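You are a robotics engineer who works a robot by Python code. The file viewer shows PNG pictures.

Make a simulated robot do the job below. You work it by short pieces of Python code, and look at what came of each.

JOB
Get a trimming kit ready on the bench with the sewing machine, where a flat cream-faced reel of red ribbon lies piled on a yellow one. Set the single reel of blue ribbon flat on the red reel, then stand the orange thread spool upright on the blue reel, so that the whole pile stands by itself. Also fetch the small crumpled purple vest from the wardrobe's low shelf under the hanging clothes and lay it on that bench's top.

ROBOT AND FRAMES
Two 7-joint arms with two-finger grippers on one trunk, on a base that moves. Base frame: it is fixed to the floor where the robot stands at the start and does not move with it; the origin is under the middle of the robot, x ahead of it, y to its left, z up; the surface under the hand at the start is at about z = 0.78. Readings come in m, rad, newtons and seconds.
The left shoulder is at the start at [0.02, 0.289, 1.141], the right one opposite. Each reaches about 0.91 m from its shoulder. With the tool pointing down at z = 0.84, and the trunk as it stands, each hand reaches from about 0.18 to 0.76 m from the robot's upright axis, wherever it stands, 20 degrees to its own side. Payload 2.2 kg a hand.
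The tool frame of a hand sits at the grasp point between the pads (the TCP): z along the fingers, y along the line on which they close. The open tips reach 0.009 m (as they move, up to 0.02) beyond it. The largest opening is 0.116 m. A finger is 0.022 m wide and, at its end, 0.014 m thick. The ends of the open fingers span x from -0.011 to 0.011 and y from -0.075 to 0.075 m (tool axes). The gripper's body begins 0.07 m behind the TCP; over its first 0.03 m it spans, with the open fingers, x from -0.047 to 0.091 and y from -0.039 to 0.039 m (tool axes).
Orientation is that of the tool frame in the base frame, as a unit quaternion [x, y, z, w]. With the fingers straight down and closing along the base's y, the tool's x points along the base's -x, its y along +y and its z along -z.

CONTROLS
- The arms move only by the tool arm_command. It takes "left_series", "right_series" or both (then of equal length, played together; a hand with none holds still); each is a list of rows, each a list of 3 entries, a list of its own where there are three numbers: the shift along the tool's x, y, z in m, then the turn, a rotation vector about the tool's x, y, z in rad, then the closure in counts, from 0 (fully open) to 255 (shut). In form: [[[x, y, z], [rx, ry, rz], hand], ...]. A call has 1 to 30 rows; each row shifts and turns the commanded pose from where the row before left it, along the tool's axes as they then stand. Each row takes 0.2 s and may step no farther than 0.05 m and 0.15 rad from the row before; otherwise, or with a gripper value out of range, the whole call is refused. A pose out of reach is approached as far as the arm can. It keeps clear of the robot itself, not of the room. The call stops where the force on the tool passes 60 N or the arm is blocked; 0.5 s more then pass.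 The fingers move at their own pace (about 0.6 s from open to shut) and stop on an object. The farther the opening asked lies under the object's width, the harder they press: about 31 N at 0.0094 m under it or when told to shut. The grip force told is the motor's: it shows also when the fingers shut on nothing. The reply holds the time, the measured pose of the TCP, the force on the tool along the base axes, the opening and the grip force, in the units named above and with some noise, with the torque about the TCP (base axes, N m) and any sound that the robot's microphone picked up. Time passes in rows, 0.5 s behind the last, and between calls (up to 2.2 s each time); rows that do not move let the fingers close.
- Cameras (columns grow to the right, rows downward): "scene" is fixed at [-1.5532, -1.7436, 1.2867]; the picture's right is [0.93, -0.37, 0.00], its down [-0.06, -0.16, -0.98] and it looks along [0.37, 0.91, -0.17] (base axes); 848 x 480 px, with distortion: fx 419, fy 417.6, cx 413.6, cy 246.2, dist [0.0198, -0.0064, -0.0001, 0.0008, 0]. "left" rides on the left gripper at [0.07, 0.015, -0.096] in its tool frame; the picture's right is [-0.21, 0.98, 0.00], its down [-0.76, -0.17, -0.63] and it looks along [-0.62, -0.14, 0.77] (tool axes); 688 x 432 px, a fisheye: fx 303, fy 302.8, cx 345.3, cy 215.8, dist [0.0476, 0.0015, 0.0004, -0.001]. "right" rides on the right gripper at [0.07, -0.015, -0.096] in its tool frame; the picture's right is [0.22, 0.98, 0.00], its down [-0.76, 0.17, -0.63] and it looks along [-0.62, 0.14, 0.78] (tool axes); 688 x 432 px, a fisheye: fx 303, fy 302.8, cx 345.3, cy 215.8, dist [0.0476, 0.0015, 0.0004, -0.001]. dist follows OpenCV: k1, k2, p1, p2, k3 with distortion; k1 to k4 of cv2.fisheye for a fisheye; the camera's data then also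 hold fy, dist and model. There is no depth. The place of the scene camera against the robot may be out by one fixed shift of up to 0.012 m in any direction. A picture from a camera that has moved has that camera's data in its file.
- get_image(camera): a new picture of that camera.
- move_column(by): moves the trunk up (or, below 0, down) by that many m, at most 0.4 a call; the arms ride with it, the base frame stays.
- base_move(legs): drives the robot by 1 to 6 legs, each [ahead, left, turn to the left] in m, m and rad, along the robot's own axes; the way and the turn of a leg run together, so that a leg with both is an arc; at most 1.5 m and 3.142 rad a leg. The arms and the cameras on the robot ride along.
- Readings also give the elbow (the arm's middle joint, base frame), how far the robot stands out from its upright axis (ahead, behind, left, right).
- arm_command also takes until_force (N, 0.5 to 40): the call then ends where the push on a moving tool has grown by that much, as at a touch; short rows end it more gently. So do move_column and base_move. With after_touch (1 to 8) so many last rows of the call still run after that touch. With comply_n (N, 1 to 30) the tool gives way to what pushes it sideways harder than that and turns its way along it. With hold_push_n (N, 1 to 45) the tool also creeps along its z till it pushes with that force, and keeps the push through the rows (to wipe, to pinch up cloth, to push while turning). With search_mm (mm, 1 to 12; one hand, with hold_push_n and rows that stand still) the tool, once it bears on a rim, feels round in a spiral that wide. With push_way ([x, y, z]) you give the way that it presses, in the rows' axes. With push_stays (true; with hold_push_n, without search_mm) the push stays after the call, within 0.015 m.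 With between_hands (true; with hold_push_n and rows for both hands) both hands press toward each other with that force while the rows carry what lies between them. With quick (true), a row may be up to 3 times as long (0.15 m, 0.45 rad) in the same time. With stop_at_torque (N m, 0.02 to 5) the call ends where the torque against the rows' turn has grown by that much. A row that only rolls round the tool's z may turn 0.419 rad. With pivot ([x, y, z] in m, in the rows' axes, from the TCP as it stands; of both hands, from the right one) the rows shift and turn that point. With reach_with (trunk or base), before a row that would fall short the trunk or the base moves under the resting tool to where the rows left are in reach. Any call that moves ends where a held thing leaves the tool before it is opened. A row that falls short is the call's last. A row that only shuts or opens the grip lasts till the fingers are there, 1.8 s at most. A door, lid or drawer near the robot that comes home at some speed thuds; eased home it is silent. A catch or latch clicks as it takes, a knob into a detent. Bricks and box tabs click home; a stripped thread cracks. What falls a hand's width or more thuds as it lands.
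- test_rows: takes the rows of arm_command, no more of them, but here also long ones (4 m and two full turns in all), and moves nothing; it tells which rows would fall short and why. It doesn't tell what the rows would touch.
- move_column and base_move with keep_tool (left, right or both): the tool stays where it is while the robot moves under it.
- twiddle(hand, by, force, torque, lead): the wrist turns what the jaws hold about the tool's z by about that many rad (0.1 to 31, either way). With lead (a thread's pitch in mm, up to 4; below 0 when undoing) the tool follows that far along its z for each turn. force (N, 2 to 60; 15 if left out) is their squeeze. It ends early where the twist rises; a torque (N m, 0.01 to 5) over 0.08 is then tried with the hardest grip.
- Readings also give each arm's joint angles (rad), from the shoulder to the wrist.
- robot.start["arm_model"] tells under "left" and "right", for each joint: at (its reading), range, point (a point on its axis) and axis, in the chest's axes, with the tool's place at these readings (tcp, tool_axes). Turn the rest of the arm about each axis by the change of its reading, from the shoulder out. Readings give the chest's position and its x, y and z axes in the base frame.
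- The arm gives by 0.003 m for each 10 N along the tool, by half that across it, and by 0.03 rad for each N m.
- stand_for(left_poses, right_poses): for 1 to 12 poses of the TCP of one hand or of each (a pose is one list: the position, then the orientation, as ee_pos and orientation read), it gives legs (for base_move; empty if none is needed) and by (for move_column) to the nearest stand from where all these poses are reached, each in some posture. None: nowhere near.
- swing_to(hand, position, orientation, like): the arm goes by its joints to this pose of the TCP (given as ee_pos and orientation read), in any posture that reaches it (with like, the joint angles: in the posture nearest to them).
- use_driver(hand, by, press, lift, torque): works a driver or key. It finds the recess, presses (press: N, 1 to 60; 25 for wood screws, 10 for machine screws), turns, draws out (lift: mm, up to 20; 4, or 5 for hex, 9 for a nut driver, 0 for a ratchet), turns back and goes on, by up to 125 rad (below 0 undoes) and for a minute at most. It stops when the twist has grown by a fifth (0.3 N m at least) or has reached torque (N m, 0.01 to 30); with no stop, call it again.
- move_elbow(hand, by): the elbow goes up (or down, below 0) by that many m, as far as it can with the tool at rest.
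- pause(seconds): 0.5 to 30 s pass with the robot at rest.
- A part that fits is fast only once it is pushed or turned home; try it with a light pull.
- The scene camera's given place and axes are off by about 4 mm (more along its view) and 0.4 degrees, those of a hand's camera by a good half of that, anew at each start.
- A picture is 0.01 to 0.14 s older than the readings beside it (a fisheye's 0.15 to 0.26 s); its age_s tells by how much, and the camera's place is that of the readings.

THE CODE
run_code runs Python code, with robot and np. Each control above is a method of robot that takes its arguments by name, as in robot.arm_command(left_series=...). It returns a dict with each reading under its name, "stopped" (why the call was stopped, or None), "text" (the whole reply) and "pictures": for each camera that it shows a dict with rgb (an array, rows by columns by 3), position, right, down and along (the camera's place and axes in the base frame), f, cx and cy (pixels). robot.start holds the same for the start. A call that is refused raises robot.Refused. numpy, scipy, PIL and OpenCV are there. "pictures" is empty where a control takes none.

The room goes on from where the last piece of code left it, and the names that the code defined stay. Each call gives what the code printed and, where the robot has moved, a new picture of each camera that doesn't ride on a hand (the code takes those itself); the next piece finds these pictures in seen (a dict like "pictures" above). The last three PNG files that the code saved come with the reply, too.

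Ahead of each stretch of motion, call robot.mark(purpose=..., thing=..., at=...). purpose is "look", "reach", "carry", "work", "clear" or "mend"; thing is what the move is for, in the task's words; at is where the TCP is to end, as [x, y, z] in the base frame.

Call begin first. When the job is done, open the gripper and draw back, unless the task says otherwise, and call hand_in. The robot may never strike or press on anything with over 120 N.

Request:
begin()

```text
The code runs in /workdir/runs/start0.
t: 0.0
left_ee_pos: [0.5089, 0.299, 1.1192]
left_orientation: [0.0, 1.0, -0.001, -0.001]
left_force: [-0.2, 0.0, 0.1]
left_ft_torque: [0.01, 0.01, 0.02]
left_opening: 0.1143
left_grasp_force: 0.0
left_joint angles: [2.73, 0.038, 0.012, 1.655, -0.045, -1.073, 0.017]
left_elbow: [0.1916, 0.3028, 1.463]
right_ee_pos: [0.3885, -0.0984, 1.0672]
right_orientation: [-0.001, 1.0, 0.0, 0.0]
right_force: [-0.1, 0.3, -1.0]
right_ft_torque: [-0.01, -0.03, -0.02]
right_opening: 0.1146
right_grasp_force: 0.1
right_joint angles: [2.77, 0.03, 0.595, 2.0, -0.305, -0.866, 0.756]
right_elbow: [0.1749, -0.2834, 1.4721]
trunk travel left (down, up): [-0.284, 0.206]
robot x, y, heading: [-0.002, -0.0014, -0.0]
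stands out: [0.556, 0.274, 0.375, 0.358]
chest position: [0.0037, 0.0009, 1.14]
chest axes: [[1.0, 0.0, -0.0035], [0.0, 1.0, -0.0008], [0.0035, 0.0008, 1.0]]
at 0 s; pictures: scene
```

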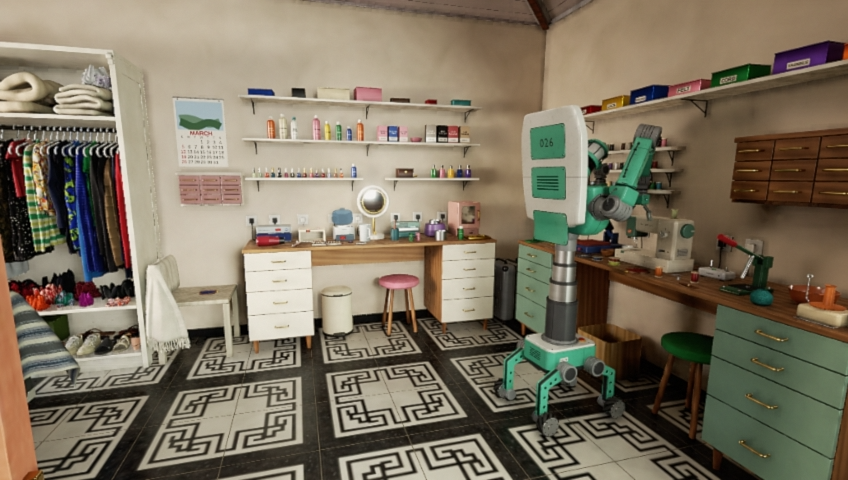

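```python
from PIL import Image
import cv2
print(robot.start.keys())
print(robot.start['arm_model'])
P={}
for c in ['scene','left','right']:
    r=robot.get_image(camera=c)
    p=r['pictures'][c]; P[c]=p
    print(c,{k:v for k,v in p.items() if k!='rgb'})
    im=Image.fromarray(p['rgb']); im.resize((im.width*2,im.height*2),Image.LANCZOS).save(c+'.png')
```

```text
dict_keys(['stopped', 'text', 't', 'left_ee_pos', 'left_orientation', 'left_force', 'left_ft_torque', 'left_opening', 'left_grasp_force', 'left_joint angles', 'left_elbow', 'right_ee_pos', 'right_orientation', 'right_force', 'right_ft_torque', 'right_opening', 'right_grasp_force', 'right_joint angles', 'right_elbow', 'trunk travel left (down, up)', 'robot x, y, heading', 'stands out', 'chest position', 'chest axes', 'pictures', 'arm_model'])
{'left': {'at': [2.729, 0.0391, 0.01152, 1.65475, -0.04608, -1.0725, 0.01693], 'range': [[-1.15192, 2.96706], [-0.40143, 2.56563], [-2.56563, 2.56563], [0.03491, 2.51327], [-2.86234, 2.86234], [-2.00713, 2.00713], [-3.00197, 3.00197]], 'point': [[0.016, 0.2147, 0.0013], [0.016, 0.2877, 0.0013], [0.0594, 0.2919, 0.1014], [0.1893, 0.3013, 0.3226], [0.2989, 0.3009, 0.2993], [0.5002, 0.2976, 0.1913], [0.5005, 0.2977, 0.1363]], 'axis': [[0.0, -1.0, -0.0008], [-0.9175, -0.0003, 0.3977], [-0.3974, -0.0384, -0.9168], [-0.005, 0.9992, -0.0397], [-0.8811, 0.0144, 0.4727], [-0.0168, -0.9999, -0.0008], [-0.0058, -0.0007, 1.0]], 'slides': [False, False, False, False, False, False, False], 'tcp': [0.5014, 0.2978, -0.0163], 'tool_axes': [[-1.0, -0.0001, -0.0058], [-0.0001, 1.0, 0.0007], [0.0058, 0.0007, -1.0]]}, 'right': {'at': [2.76914, 0.03002, 0.59586, 1.99945, -0.30491, -0.86533, 0.75573], 'range': [[-1.15192, 2.96706], [-0.40143, 2.56563], [-2.56563, 2.56563], [0.03491, 2.51327], [-2.86234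, 2.86234], [-2.00713, 2.00713], [-3.00197, 3.00197]], 'point': [[0.016, -0.2165, 0.0009], [0.016, -0.2895, 0.0009], [0.0554, -0.2929, 0.1027], [0.1715, -0.2832, 0.3314], [0.2519, -0.2205, 0.2849], [0.3793, -0.101, 0.1377], [0.3797, -0.1009, 0.0827]], 'axis': [[0.0, -1.0, -0.0008], [0.9327, 0.0003, -0.3607], [0.3605, -0.0308, 0.9322], [-0.5144, 0.8271, 0.2263], [0.5578, 0.5232, -0.6443], [0.6863, -0.7273, 0.0035], [0.0063, 0.0011, -1.0]], 'slides': [False, False, False, False, False, False, False], 'tcp': [0.3806, -0.1007, -0.0699], 'tool_axes': [[-1.0, -0.0007, -0.0063], [-0.0007, 1.0, 0.0011], [0.0063, 0.0011, -1.0]]}}
scene {'position': array([-1.5532, -1.7436,  1.2867]), 'right': array([ 0.9276, -0.3737,  0.    ]), 'down': array([-0.0646, -0.1603, -0.985 ]), 'along': array([ 0.3681,  0.9136, -0.1728]), 'f': 419.0, 'cx': 413.6, 'cy': 246.2, 'fy': 417.6, 'dist': array([ 0.0198, -0.0064, -0.0001,  0.0008,  0.    ]), 'model': 'radial', 'age_s': 0.091}
left {'position': array([0.4393, 0.3145, 1.2148]), 'right': array([ 0.2141,  0.9768, -0.0016]), 'down': array([ 0.7573, -0.1649,  0.632 ]), 'along': array([ 0.6171, -0.1365, -0.775 ]), 'f': 303.0, 'cx': 345.3, 'cy': 215.8, 'fy': 302.8, 'dist': array([ 0.0476,  0.0015,  0.0004, -0.001 ]), 'model': 'fisheye', 'age_s': 0.19}
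right {'position': array([ 0.3181, -0.1132,  1.1619]), 'right': array([-2.155e-01,  9.766e-01, -4.000e-04]), 'down': array([0.7569, 0.1673, 0.6317]), 'along': array([ 0.6169,  0.1358, -0.7753]), 'f': 303.0, 'cx': 345.3, 'cy': 215.8, 'fy': 302.8, 'dist': array([ 0.0476,  0.0015,  0.0004, -0.001 ]), 'model': 'fisheye', 'age_s': 0.203}
at 0 s; pictures: scene.png, left.png, right.png
```

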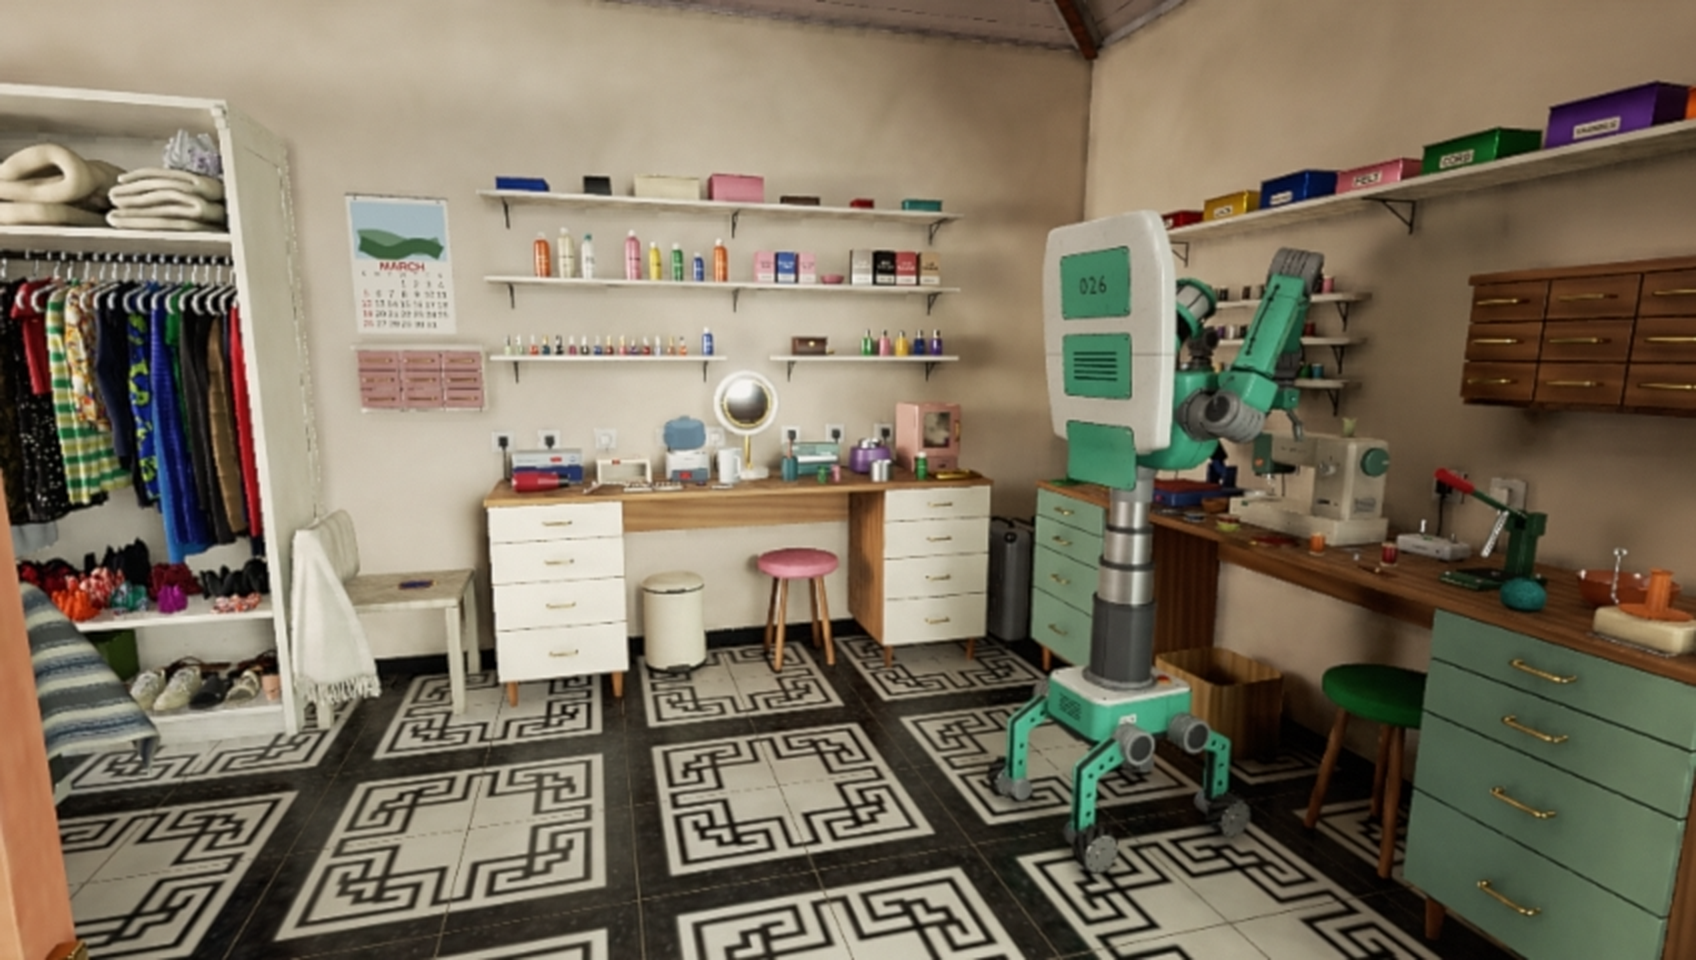

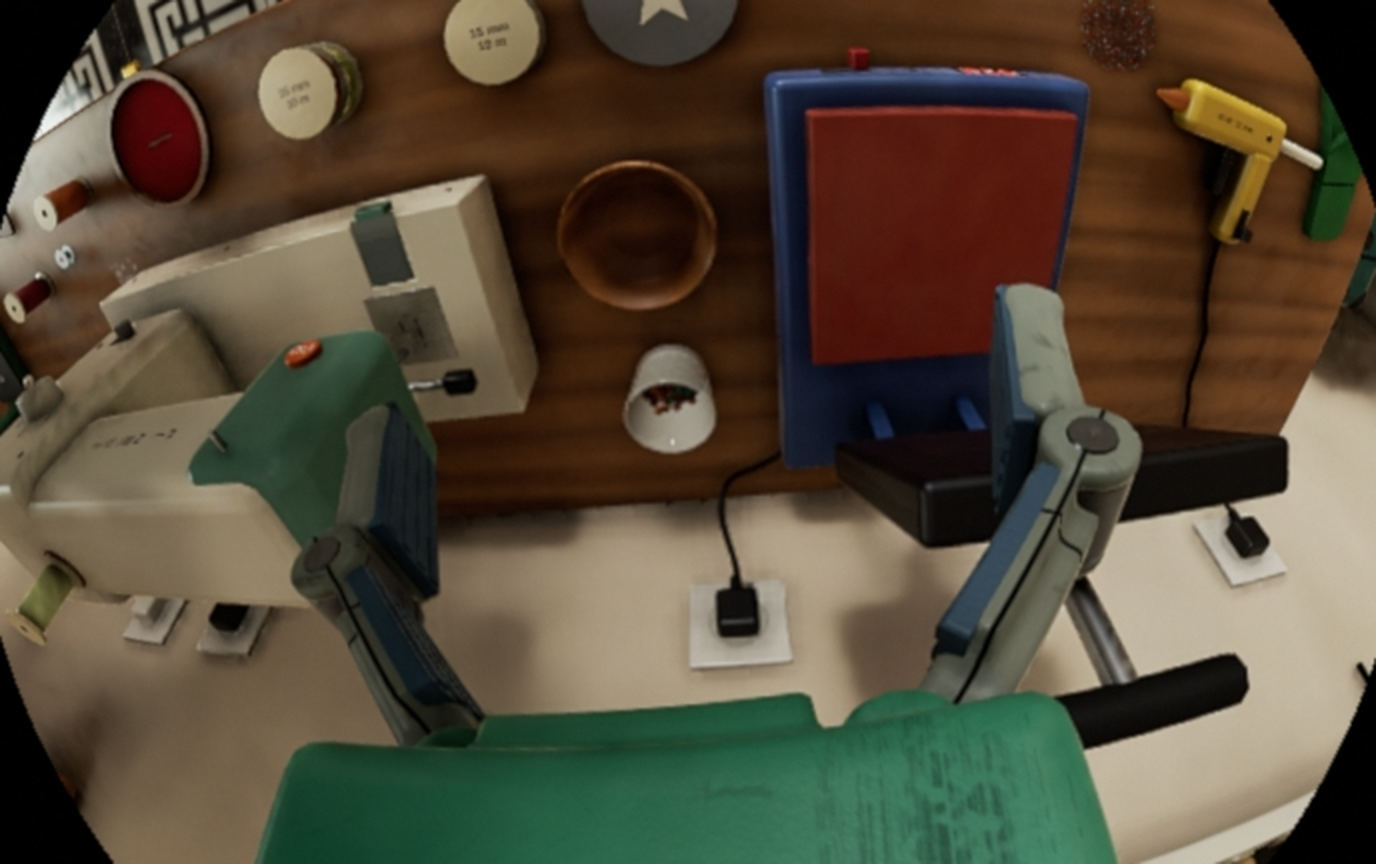

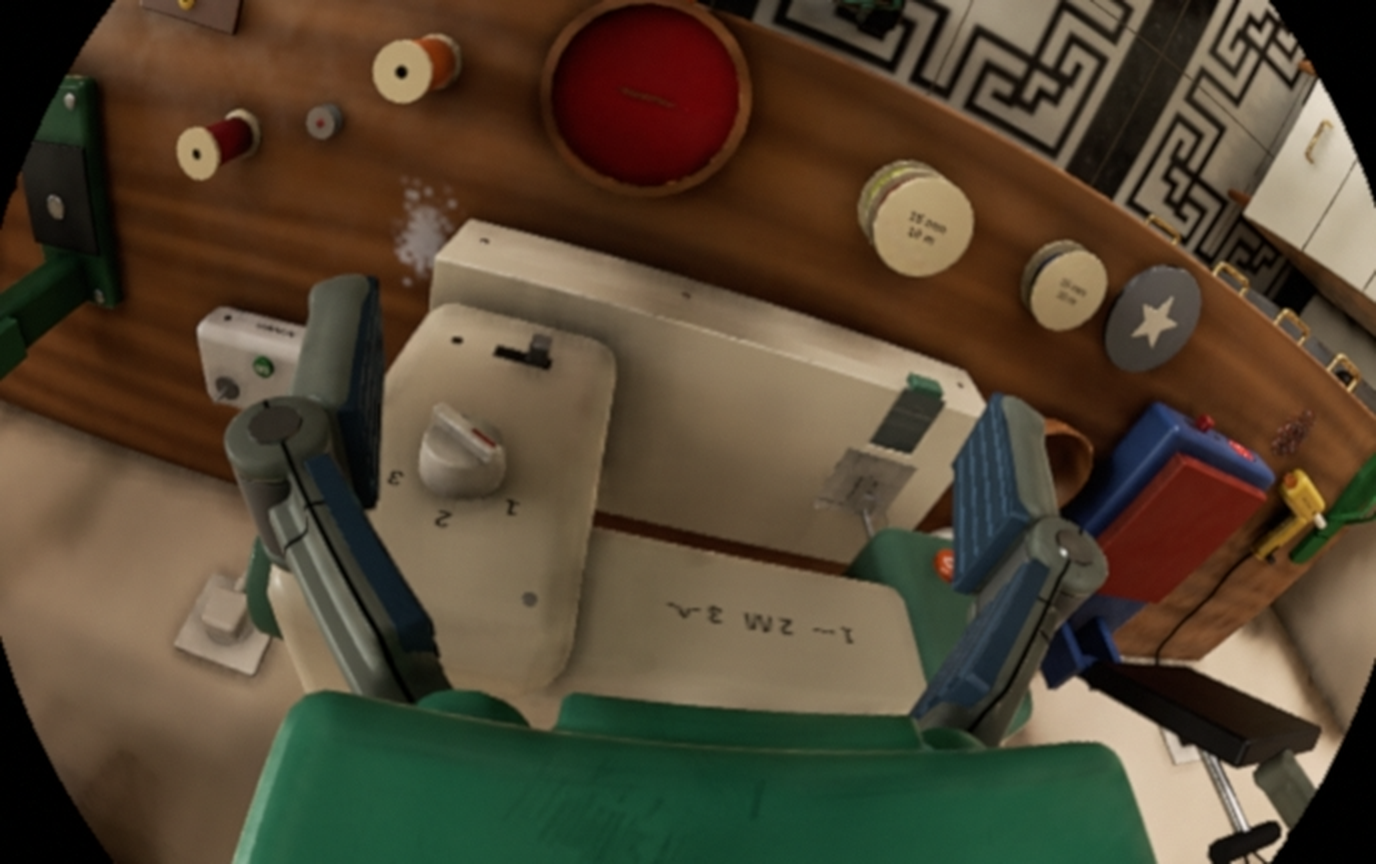

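```python
from scipy.spatial.transform import Rotation as Rot, Slerp
from scipy.optimize import least_squares
np.set_printoptions(precision=4,suppress=True)
def KK(p): return np.array([[p['f'],0,p['cx']],[0,p['fy'],p['cy']],[0,0,1.]])
def CR(p): return np.array([p['right'],p['down'],p['along']]).T
def ray(p,u,v):
    pt=np.array([[[u,v]]],float)
    if p['model']=='fisheye':
        x=(u-p['cx'])/p['f']; y=(v-p['cy'])/p['fy']; td=np.hypot(x,y); k=p['dist']; t=td
        for _ in range(30): t=td/(1+k[0]*t**2+k[1]*t**4+k[2]*t**6+k[3]*t**8)
        d=np.array([np.sin(t)*x/max(td,1e-9),np.sin(t)*y/max(td,1e-9),np.cos(t)])
    else:
        n=cv2.undistortPoints(pt,KK(p),np.array(p['dist']))[0,0]; d=np.array([n[0],n[1],1])
    d=CR(p)@d
    return d/np.linalg.norm(d)
def proj(p,X):
    X=np.atleast_2d(np.array(X,float)); c=np.linalg.solve(CR(p),(X-p['position']).T).T
    if p['model']=='fisheye':
        r=np.hypot(c[:,0],c[:,1]); t=np.arctan2(r,c[:,2]); k=p['dist']; td=t*(1+k[0]*t**2+k[1]*t**4+k[2]*t**6+k[3]*t**8)
        return np.stack([p['cx']+p['f']*td*c[:,0]/r,p['cy']+p['fy']*td*c[:,1]/r],1)
    return cv2.projectPoints(c,np.zeros(3),np.zeros(3),KK(p),np.array(p['dist']))[0][:,0]
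def onz(p,u,v,z):
    d=ray(p,u,v); return p['position']+d*(z-p['position'][2])/d[2]
def tri(obs):
    A=np.zeros((3,3)); b=np.zeros(3)
    for p,u,v in obs:
        d=ray(p,u,v); M=np.eye(3)-np.outer(d,d); A+=M; b+=M@p['position']
    X=np.linalg.solve(A,b)
    return X,[float(np.linalg.norm(proj(p,X)[0]-[u,v]).round(2)) for p,u,v in obs]
def crop(p,u0,v0,u1,v1,s,name,gain=1.0,gamma=1.0,grid=10,pts=None):
    a=p['rgb'][v0:v1,u0:u1].astype(np.float32)/255
    a=(np.clip(a*gain,0,1)**gamma*255).astype(np.uint8)
    a=cv2.resize(a,None,fx=s,fy=s,interpolation=cv2.INTER_CUBIC).copy()
    if grid:
        for u in range((u0//grid+1)*grid,u1,grid):
            x=int((u-u0+.5)*s); cv2.line(a,(x,0),(x,8),(0,255,255),1); cv2.putText(a,str(u),(x-12,20),0,0.38,(0,255,255),1)
        for v in range((v0//grid+1)*grid,v1,grid):
            y=int((v-v0+.5)*s); cv2.line(a,(0,y),(8,y),(0,255,255),1); cv2.putText(a,str(v),(10,y+4),0,0.38,(0,255,255),1)
    if pts is not None:
        for q in pts: cv2.circle(a,(int((q[0]-u0+.5)*s),int((q[1]-v0+.5)*s)),1,(0,255,0),-1)
    if name: Image.fromarray(a).save(name)
    return a
L0,R0,S0=P['left'],P['right'],P['scene']
crop(L0,0,0,300,170,5,'a.png',gain=1.4)
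crop(R0,410,60,610,200,7,'b.png',gain=1.4)
crop(R0,70,0,260,110,7,'c.png',gain=1.4)
print('red',tri([(L0,148.5,46),(R0,461,112)]))
print('blue',tri([(L0,245,18),(R0,533.5,144.5)]))
print('orange',tri([(L0,22.5,106.5),(R0,200.5,35.5)]))
print('darkred',tri([(L0,7,153.5),(R0,97.5,76.5)]))
```

```text
red (array([0.4042, 0.0482, 0.8193]), [1.68, 1.9])
blue (array([0.4195, 0.1866, 0.8004]), [1.89, 1.68])
orange (array([ 0.3735, -0.261 ,  0.8316]), [1.2, 2.01])
darkred (array([ 0.4284, -0.4116,  0.8298]), [0.39, 0.65])
at 0 s; pictures: a.png, b.png, c.png
```

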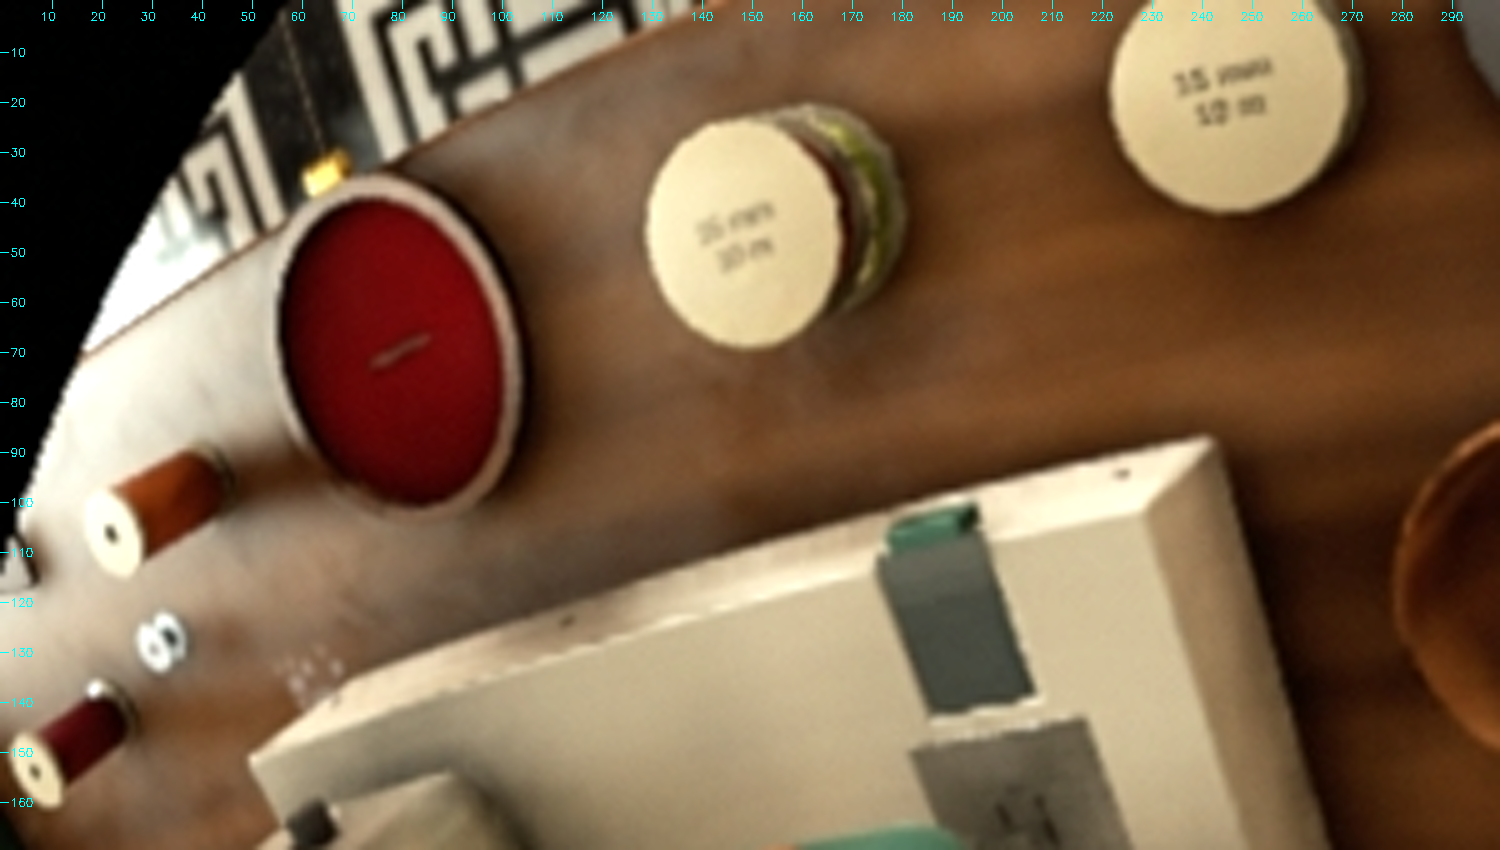

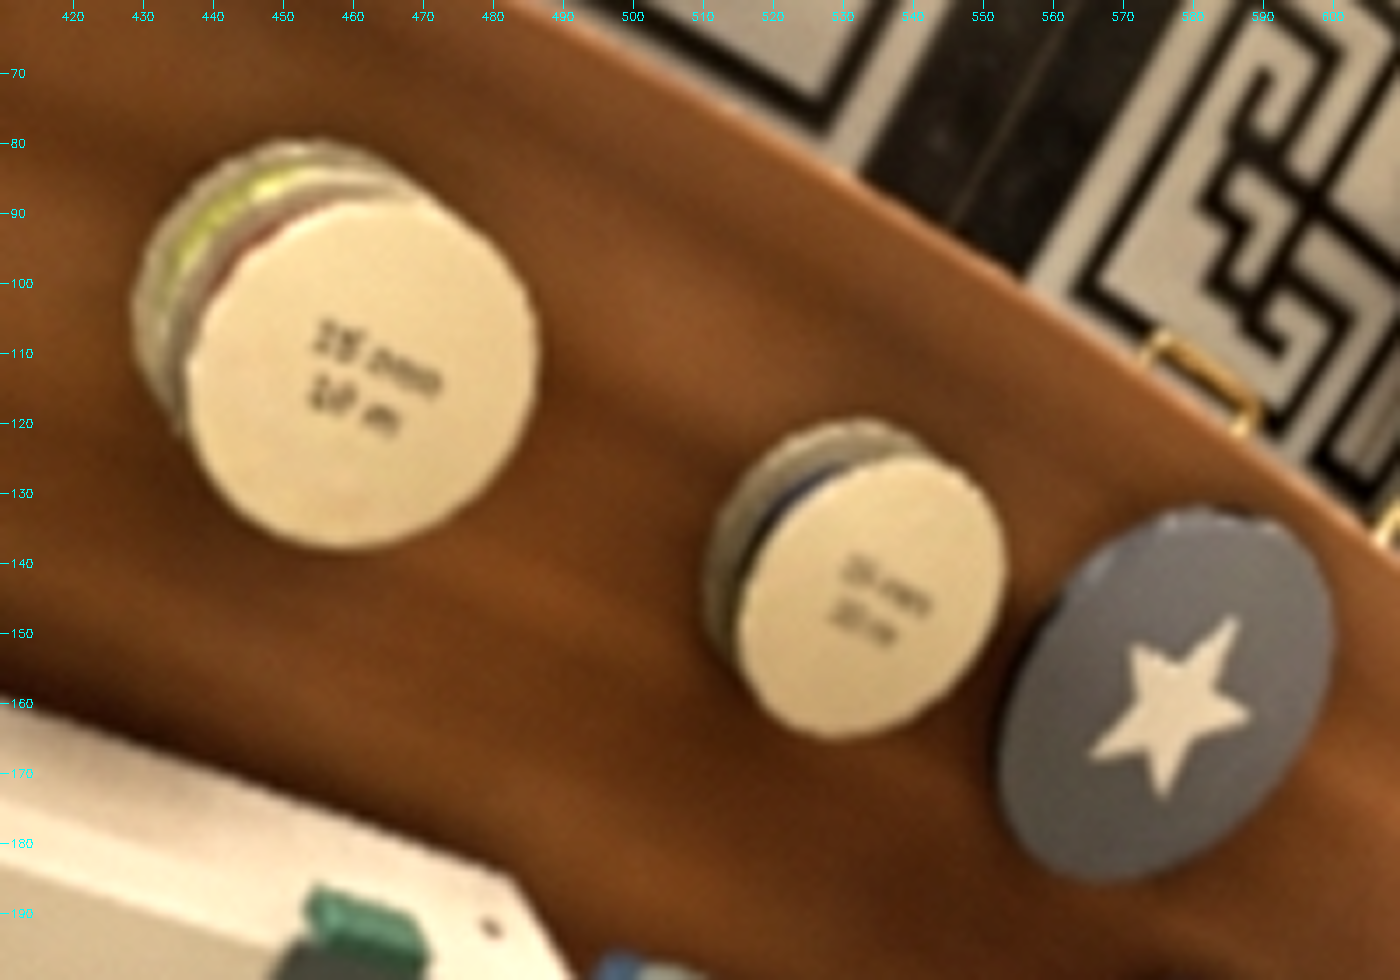

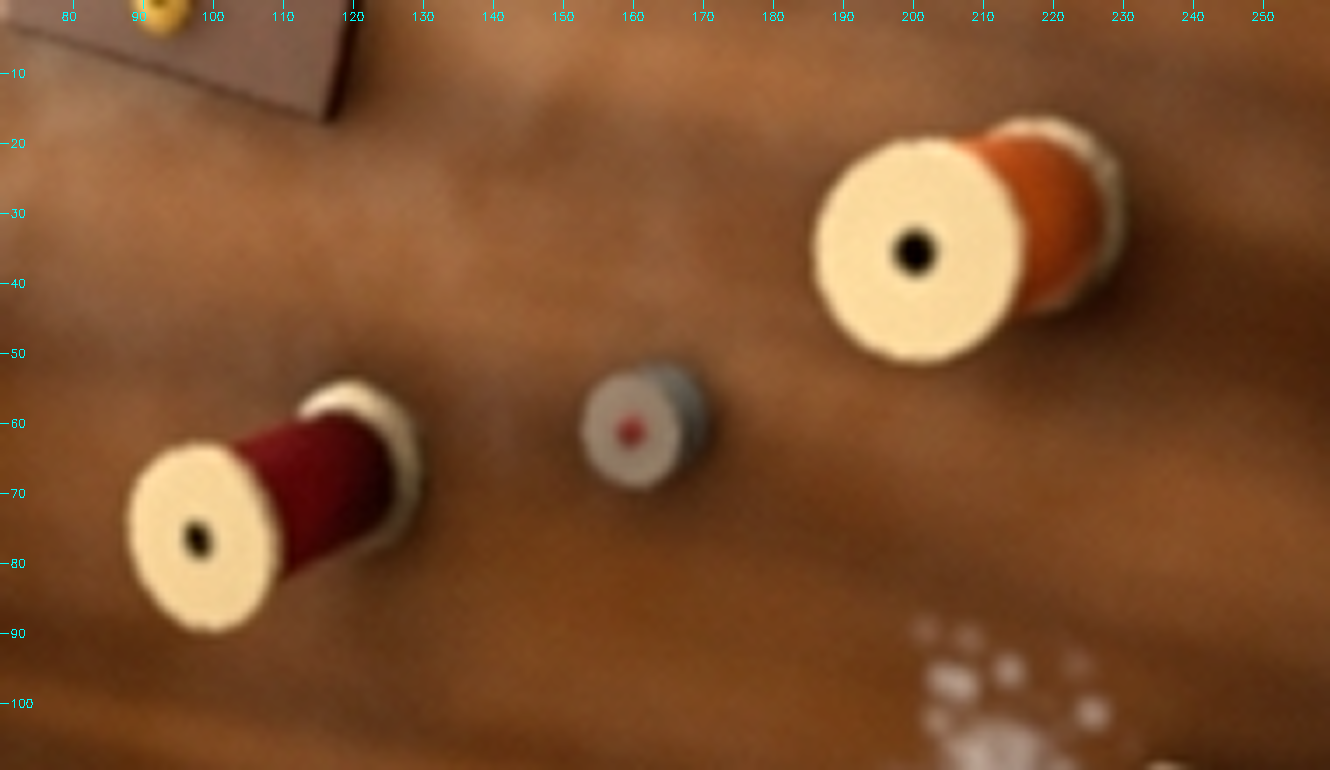

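```python
from scipy.ndimage import map_coordinates, gaussian_filter
def rim(p,X,r,n=72,lo=0.75,hi=1.25,ch=None):
    g=p['rgb'].astype(float)
    g=g.mean(2) if ch is None else g[...,ch]
    out=[]
    for a in np.linspace(0,2*np.pi,n,endpoint=False):
        rr=np.linspace(lo*r,hi*r,60)
        W=np.array(X)+np.outer(rr,[np.cos(a),np.sin(a),0]); uv=proj(p,W)
        if uv[:,1].min()<1 or uv[:,0].min()<1 or uv[:,0].max()>g.shape[1]-2 or uv[:,1].max()>g.shape[0]-2: continue
        s=map_coordinates(g,[uv[:,1],uv[:,0]],order=3)
        d=np.gradient(gaussian_filter(s,1.5)); i=np.argmin(d)
        out.append(uv[i])
    return np.array(out)
def circ(p,uv,z):
    W=np.array([onz(p,u,v,z)[:2] for u,v in uv])
    f=least_squares(lambda q:np.linalg.norm(W-q[:2],axis=1)-q[2],[*W.mean(0),0.03],loss='cauchy',f_scale=0.0005)
    return f.x,np.median(abs(f.fun))
for nm,X,r in [('red',[.4042,.0482,.8193],.032),('blue',[.4195,.1866,.8004],.032),('or',[.3735,-.261,.8316],.018)]:
    for c,p in [('L',L0),('R',R0)]:
        uv=rim(p,X,r); print(nm,c,circ(p,uv,X[2]))
def ortho(p,z,x0,x1,y0,y1,res=0.001):
    xs=np.arange(x1,x0,-res); ys=np.arange(y1,y0,-res)
    Y,X=np.meshgrid(ys,xs); uv=proj(p,np.stack([X.ravel(),Y.ravel(),np.full(X.size,z)],1)).astype(np.float32)
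    a=cv2.remap(p['rgb'],uv[:,0].reshape(X.shape),uv[:,1].reshape(X.shape),cv2.INTER_CUBIC)
    st=0.1 if res<0.003 else 0.5
    for x in np.arange(np.ceil(x0/st)*st,x1,st):
        j=int((x1-x)/res); cv2.line(a,(0,j),(a.shape[1],j),(0,200,200),1); cv2.putText(a,'x%.1f'%x,(2,j-2),0,.45,(0,255,255),1)
    for y in np.arange(np.ceil(y0/st)*st,y1,st):
        j=int((y1-y)/res); cv2.line(a,(j,0),(j,a.shape[0]),(0,200,200),1); cv2.putText(a,'y%.1f'%y,(j+2,12),0,.45,(0,255,255),1)
    return a
Image.fromarray(np.vstack([ortho(L0,.78,.2,.8,-.7,.8),ortho(R0,.78,.2,.8,-.7,.8)])).save('a.png')
Image.fromarray(ortho(S0,0,-3.2,1.2,-1.8,2.6,0.004)).save('b.png')
crop(S0,0,230,200,400,7,'c.png',gain=1.1)
print('sew base corner',tri([(L0,229,101),(R0,490,208)]))
print('green tab',tri([(L0,186,104),(R0,462,191)]))
print('orange button',tri([(L0,152,177),(R0,475,283)]))
print('knob',tri([(L0,17,195),(R0,232,218)]))
print('text',tri([(L0,67,217),(R0,381,312)]))
```

```text
red L (array([0.4068, 0.0458, 0.0322]), np.float64(0.00019836219110950376))
red R (array([0.4037, 0.0506, 0.0325]), np.float64(0.00013847739761173317))
blue L (array([0.4217, 0.186 , 0.032 ]), np.float64(0.00013169920549999103))
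blue R (array([0.418 , 0.1897, 0.0325]), np.float64(0.0002042213159515159))
or L (array([ 0.3744, -0.2639,  0.0171]), np.float64(0.0003289421219310109))
or R (array([ 0.3713, -0.2601,  0.0175]), np.float64(0.00016369472240452057))
sew base corner (array([0.5159, 0.1423, 0.8405]), [0.58, 0.53])
green tab (array([0.4984, 0.0837, 0.8445]), [1.61, 1.63])
orange button (array([0.5376, 0.0812, 0.9676]), [1.69, 1.64])
knob (array([ 0.4877, -0.1717,  0.98  ]), [1.5, 2.59])
text (array([ 0.5338, -0.0331,  1.0147]), [0.94, 1.22])
at 0 s; pictures: a.png, b.png, c.png
```

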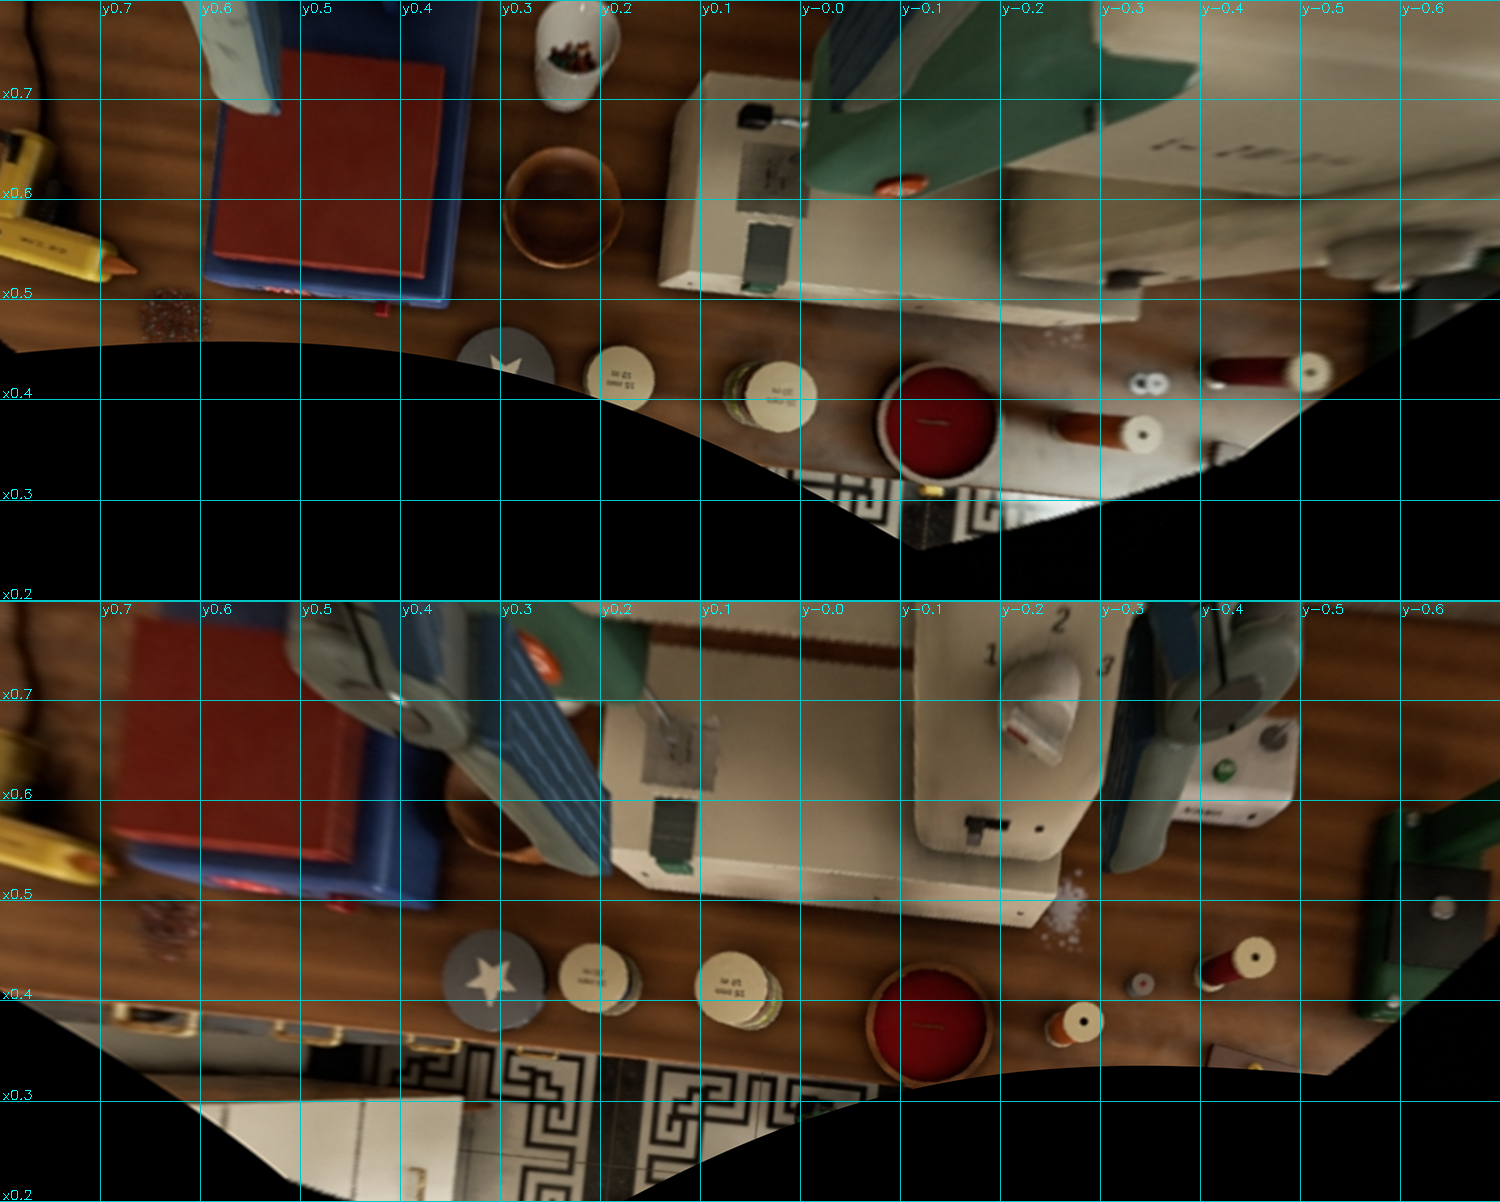

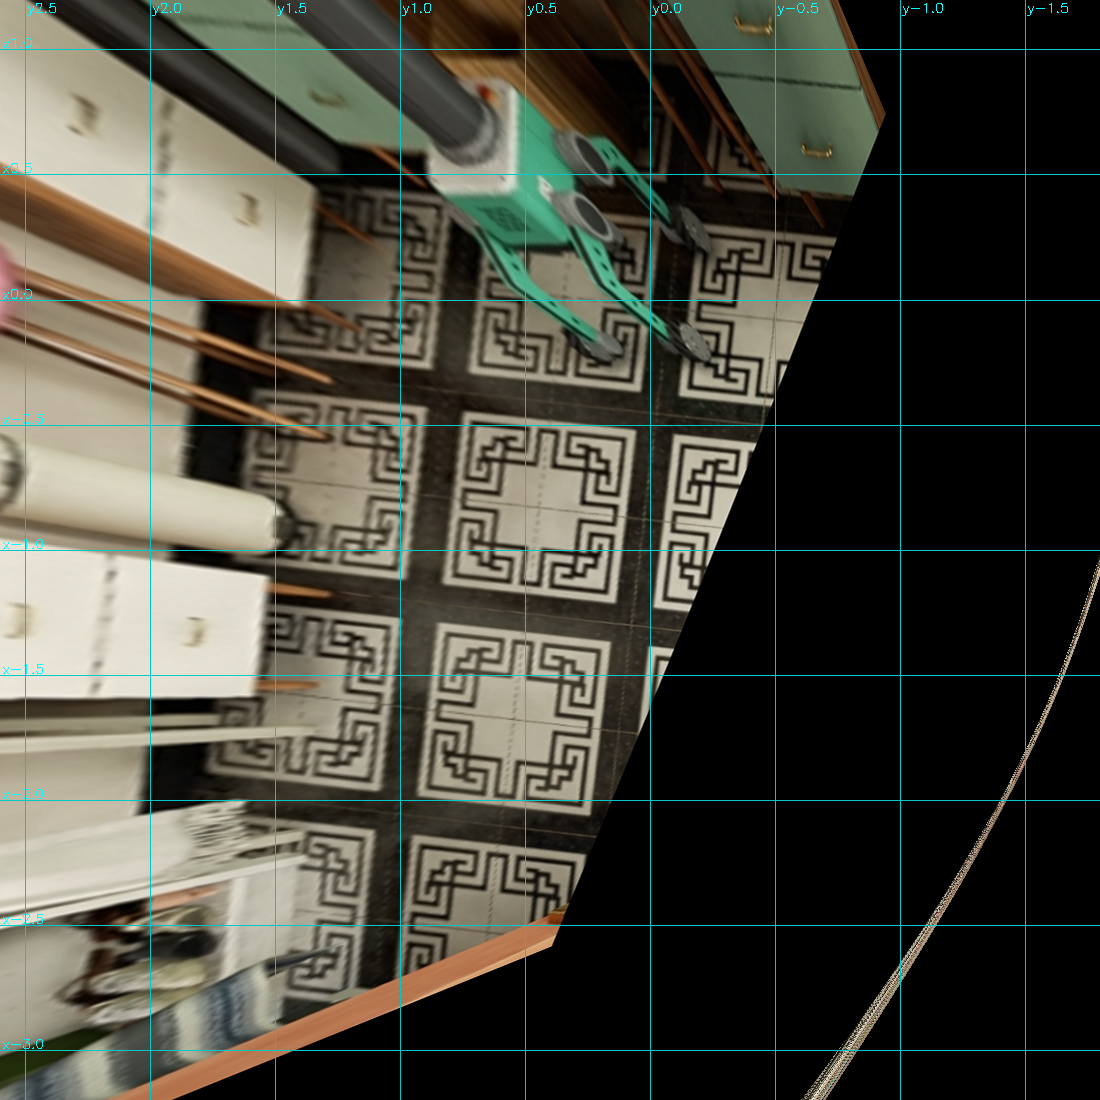

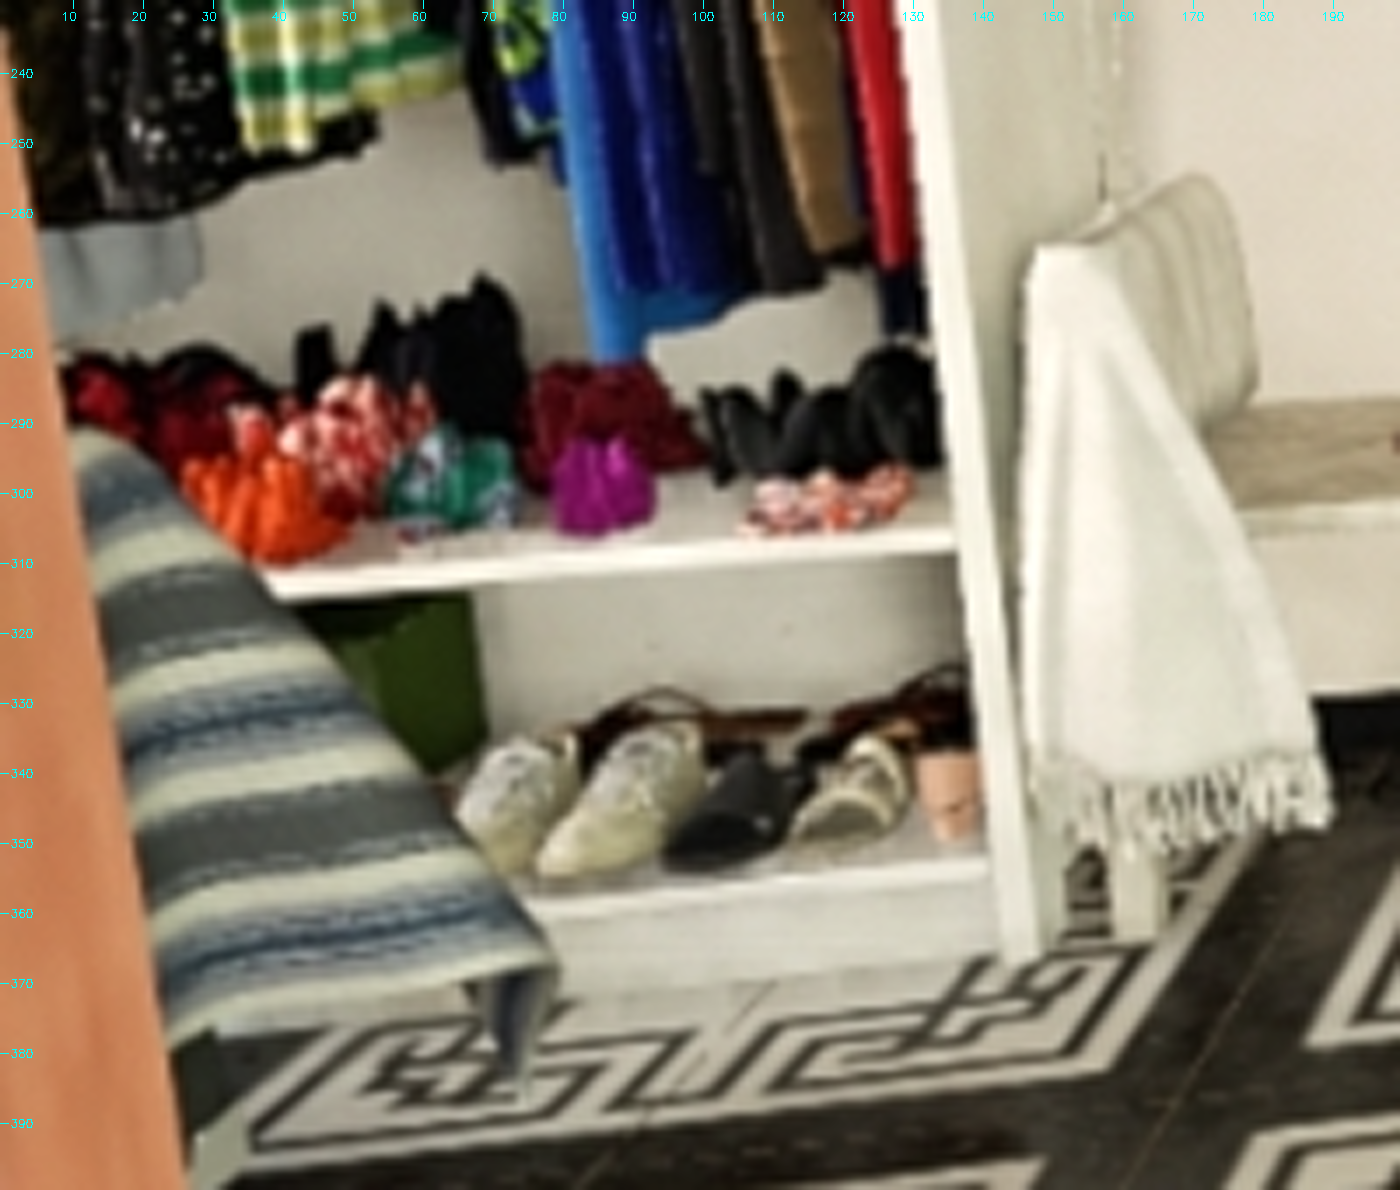

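```python
ST=dict(robot.start)
def upd(r,show=True):
    for k,v in r.items():
        if k!='pictures': ST[k]=v
    if show: print(r['text'])
    return r
def pose(h): return np.array(ST[h+'_ee_pos'],float),Rot.from_quat(ST[h+'_orientation'])
DOWN=Rot.from_quat([0,1,0,0])
def yawR(deg): return Rot.from_euler('z',deg,degrees=True)*DOWN
GR={'left':0,'right':0}
def curve(p0,pts,smooth=0.04):
    W=[np.array(p0,float)]+[np.array(q,float) for q in pts]
    out=[W[0]]
    for i in range(1,len(W)-1):
        a,b,c=W[i-1],W[i],W[i+1]; la=np.linalg.norm(a-b); lc=np.linalg.norm(c-b)
        s=b+(a-b)/la*min(smooth,la/2); e=b+(c-b)/lc*min(smooth,lc/2)
        for t in np.linspace(0,1,12): out.append((1-t)**2*s+2*t*(1-t)*b+t*t*e)
    out.append(W[-1]); out=np.array(out)
    s=np.r_[0,np.cumsum(np.linalg.norm(np.diff(out,axis=0),axis=1))]
    return out,s
def prof(n,ease=True):
    if not ease or n<3: return np.arange(1,n+1)/n
    k=max(1.5,n*0.3); i=np.arange(n)+.5
    v=np.minimum(1,np.minimum(i,n-i)/k); v=np.sin(v*np.pi/2)
    return np.cumsum(v)/v.sum()
def mkrows(h,pts,R1=None,g=None,n=10,ease=True,smooth=0.04,start=None,rspan=(0,1),gspan=(0,0)):
    p0,Ra=start if start is not None else pose(h)
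    R1=Ra if R1 is None else R1; g0=GR[h]; g=g0 if g is None else g
    C,s=curve(p0,pts,smooth); rv=(Ra.inv()*R1).as_rotvec()
    rows=[]; p,Rc=p0,Ra
    for f in prof(n,ease):
        q=np.array([np.interp(f*s[-1],s,C[:,k]) for k in range(3)])
        fr=np.clip((f-rspan[0])/(rspan[1]-rspan[0]),0,1)
        Rn=Ra*Rot.from_rotvec(rv*fr)
        fg=1 if gspan[1]<=gspan[0] else np.clip((f-gspan[0])/(gspan[1]-gspan[0]),0,1)
        rows.append([Rc.inv().apply(q-p).tolist(),(Rc.inv()*Rn).as_rotvec().tolist(),int(round(g0+(g-g0)*fg))])
        p,Rc=q,Rn
    return rows
def still(g,n=1): return [[[0,0,0],[0,0,0],int(g)] for _ in range(n)]
def go(left=None,right=None,show=True,**kw):
    a={}
    if left: a['left_series']=left
    if right: a['right_series']=right
    r=robot.arm_command(**a,**kw)
    if left: GR['left']=left[-1][2]
    if right: GR['right']=right[-1][2]
    return upd(r,show)
def snap(c,name=None,s=2,gain=1.0):
    r=robot.get_image(camera=c); p=r['pictures'][c]; upd(r,False)
    if c!='scene': p['tcp']=pose(c)
    if name: crop(p,0,0,p['rgb'].shape[1],p['rgb'].shape[0],s,name,gain=gain,grid=50)
    return p
def mx(rows): return max(np.linalg.norm(r[0]) for r in rows),max(np.linalg.norm(r[1]) for r in rows)
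lr=mkrows('left',[[.421,.19,.93],[.420,.188,.865]],DOWN,55,n=11,smooth=.08)
rr=mkrows('right',[[.372,-.259,.96],[.372,-.26,.90]],DOWN,100,n=11,smooth=.08)
print(mx(lr),mx(rr))
print(robot.test_rows(left_series=lr,right_series=rr)['text'])
ex=mkrows('left',[[.42,.188,.80],[.42,.188,.87],[.405,.048,.87],[.405,.048,.84]],n=10,start=(np.array([.42,.188,.865]),DOWN))
print(robot.test_rows(left_series=lr+ex,right_series=rr+still(100,10))['text'])
ex=mkrows('right',[[.372,-.26,.81],[.372,-.26,.90],[.405,.048,.90],[.405,.048,.87]],n=12,start=(np.array([.372,-.26,.9]),DOWN))
print(robot.test_rows(right_series=rr+ex)['text'])
print(robot.get_image(camera='left').keys())
crop(S0,560,190,848,340,5,'a.png',gain=1.5)
```

```text
(np.float64(0.03444422083758059), np.float64(0.00032744076846994216)) (np.float64(0.028582436863964746), np.float64(0.00023153566500047257))
every row is in reach
every row is in reach
every row is in reach
dict_keys(['stopped', 'text', 'taken', 'pictures'])
at 0 s; pictures: scene, a.png
```

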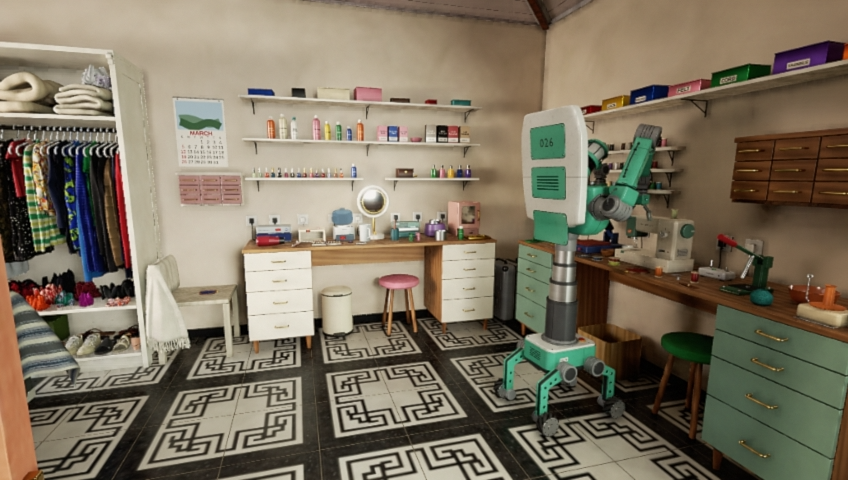

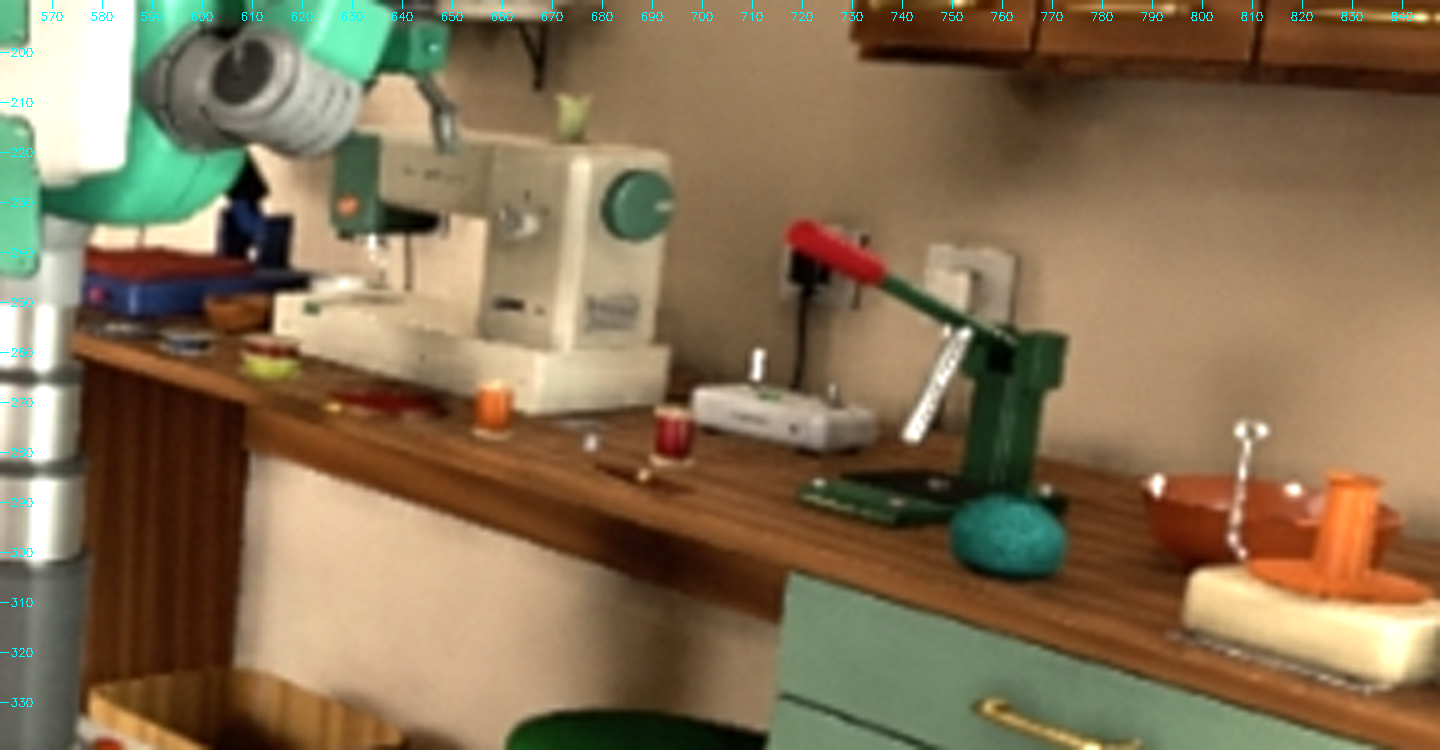

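```python
robot.mark(purpose='reach',thing='reel of blue ribbon (left hand) and orange thread spool (right hand)',at=[.420,.188,.865])
go(lr,rr)
L1=snap('left','a.png'); R1=snap('right','b.png')
```

```text
t: 3.5
left_ee_pos: [0.4199, 0.1884, 0.865]
left_orientation: [0.0, 1.0, 0.0, -0.001]
left_force: [-1.3, 0.2, -0.1]
left_ft_torque: [0.03, -0.01, -0.01]
left_opening: 0.0898
left_grasp_force: 0.1
left_joint angles: [2.407, -0.187, 0.169, 2.065, 0.072, -0.321, 0.183]
left_elbow: [0.2812, 0.2156, 1.3835]
right_ee_pos: [0.3697, -0.2619, 0.9004]
right_orientation: [-0.001, 1.0, 0.0, -0.001]
right_force: [-0.6, -0.5, 0.6]
right_ft_torque: [0.01, 0.0, 0.0]
right_opening: 0.0692
right_grasp_force: 0.0
right_joint angles: [2.536, 0.112, 0.154, 2.283, -0.606, -0.321, 0.644]
right_elbow: [0.2538, -0.3243, 1.4209]
left joints allow a turn about the tool's z of: [4.363, -0.698]
right joints allow a turn about the tool's z of: [3.142, -4.189]
trunk travel left (down, up): [-0.284, 0.206]
robot x, y, heading: [-0.002, -0.0014, -0.0]
stands out: [0.47, 0.274, 0.355, 0.384]
chest position: [0.0042, -0.0013, 1.1403]
chest axes: [[1.0, 0.0, -0.0037], [0.0, 1.0, 0.0007], [0.0037, -0.0007, 1.0]]
at 3 s; pictures: scene, a.png, b.png
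```

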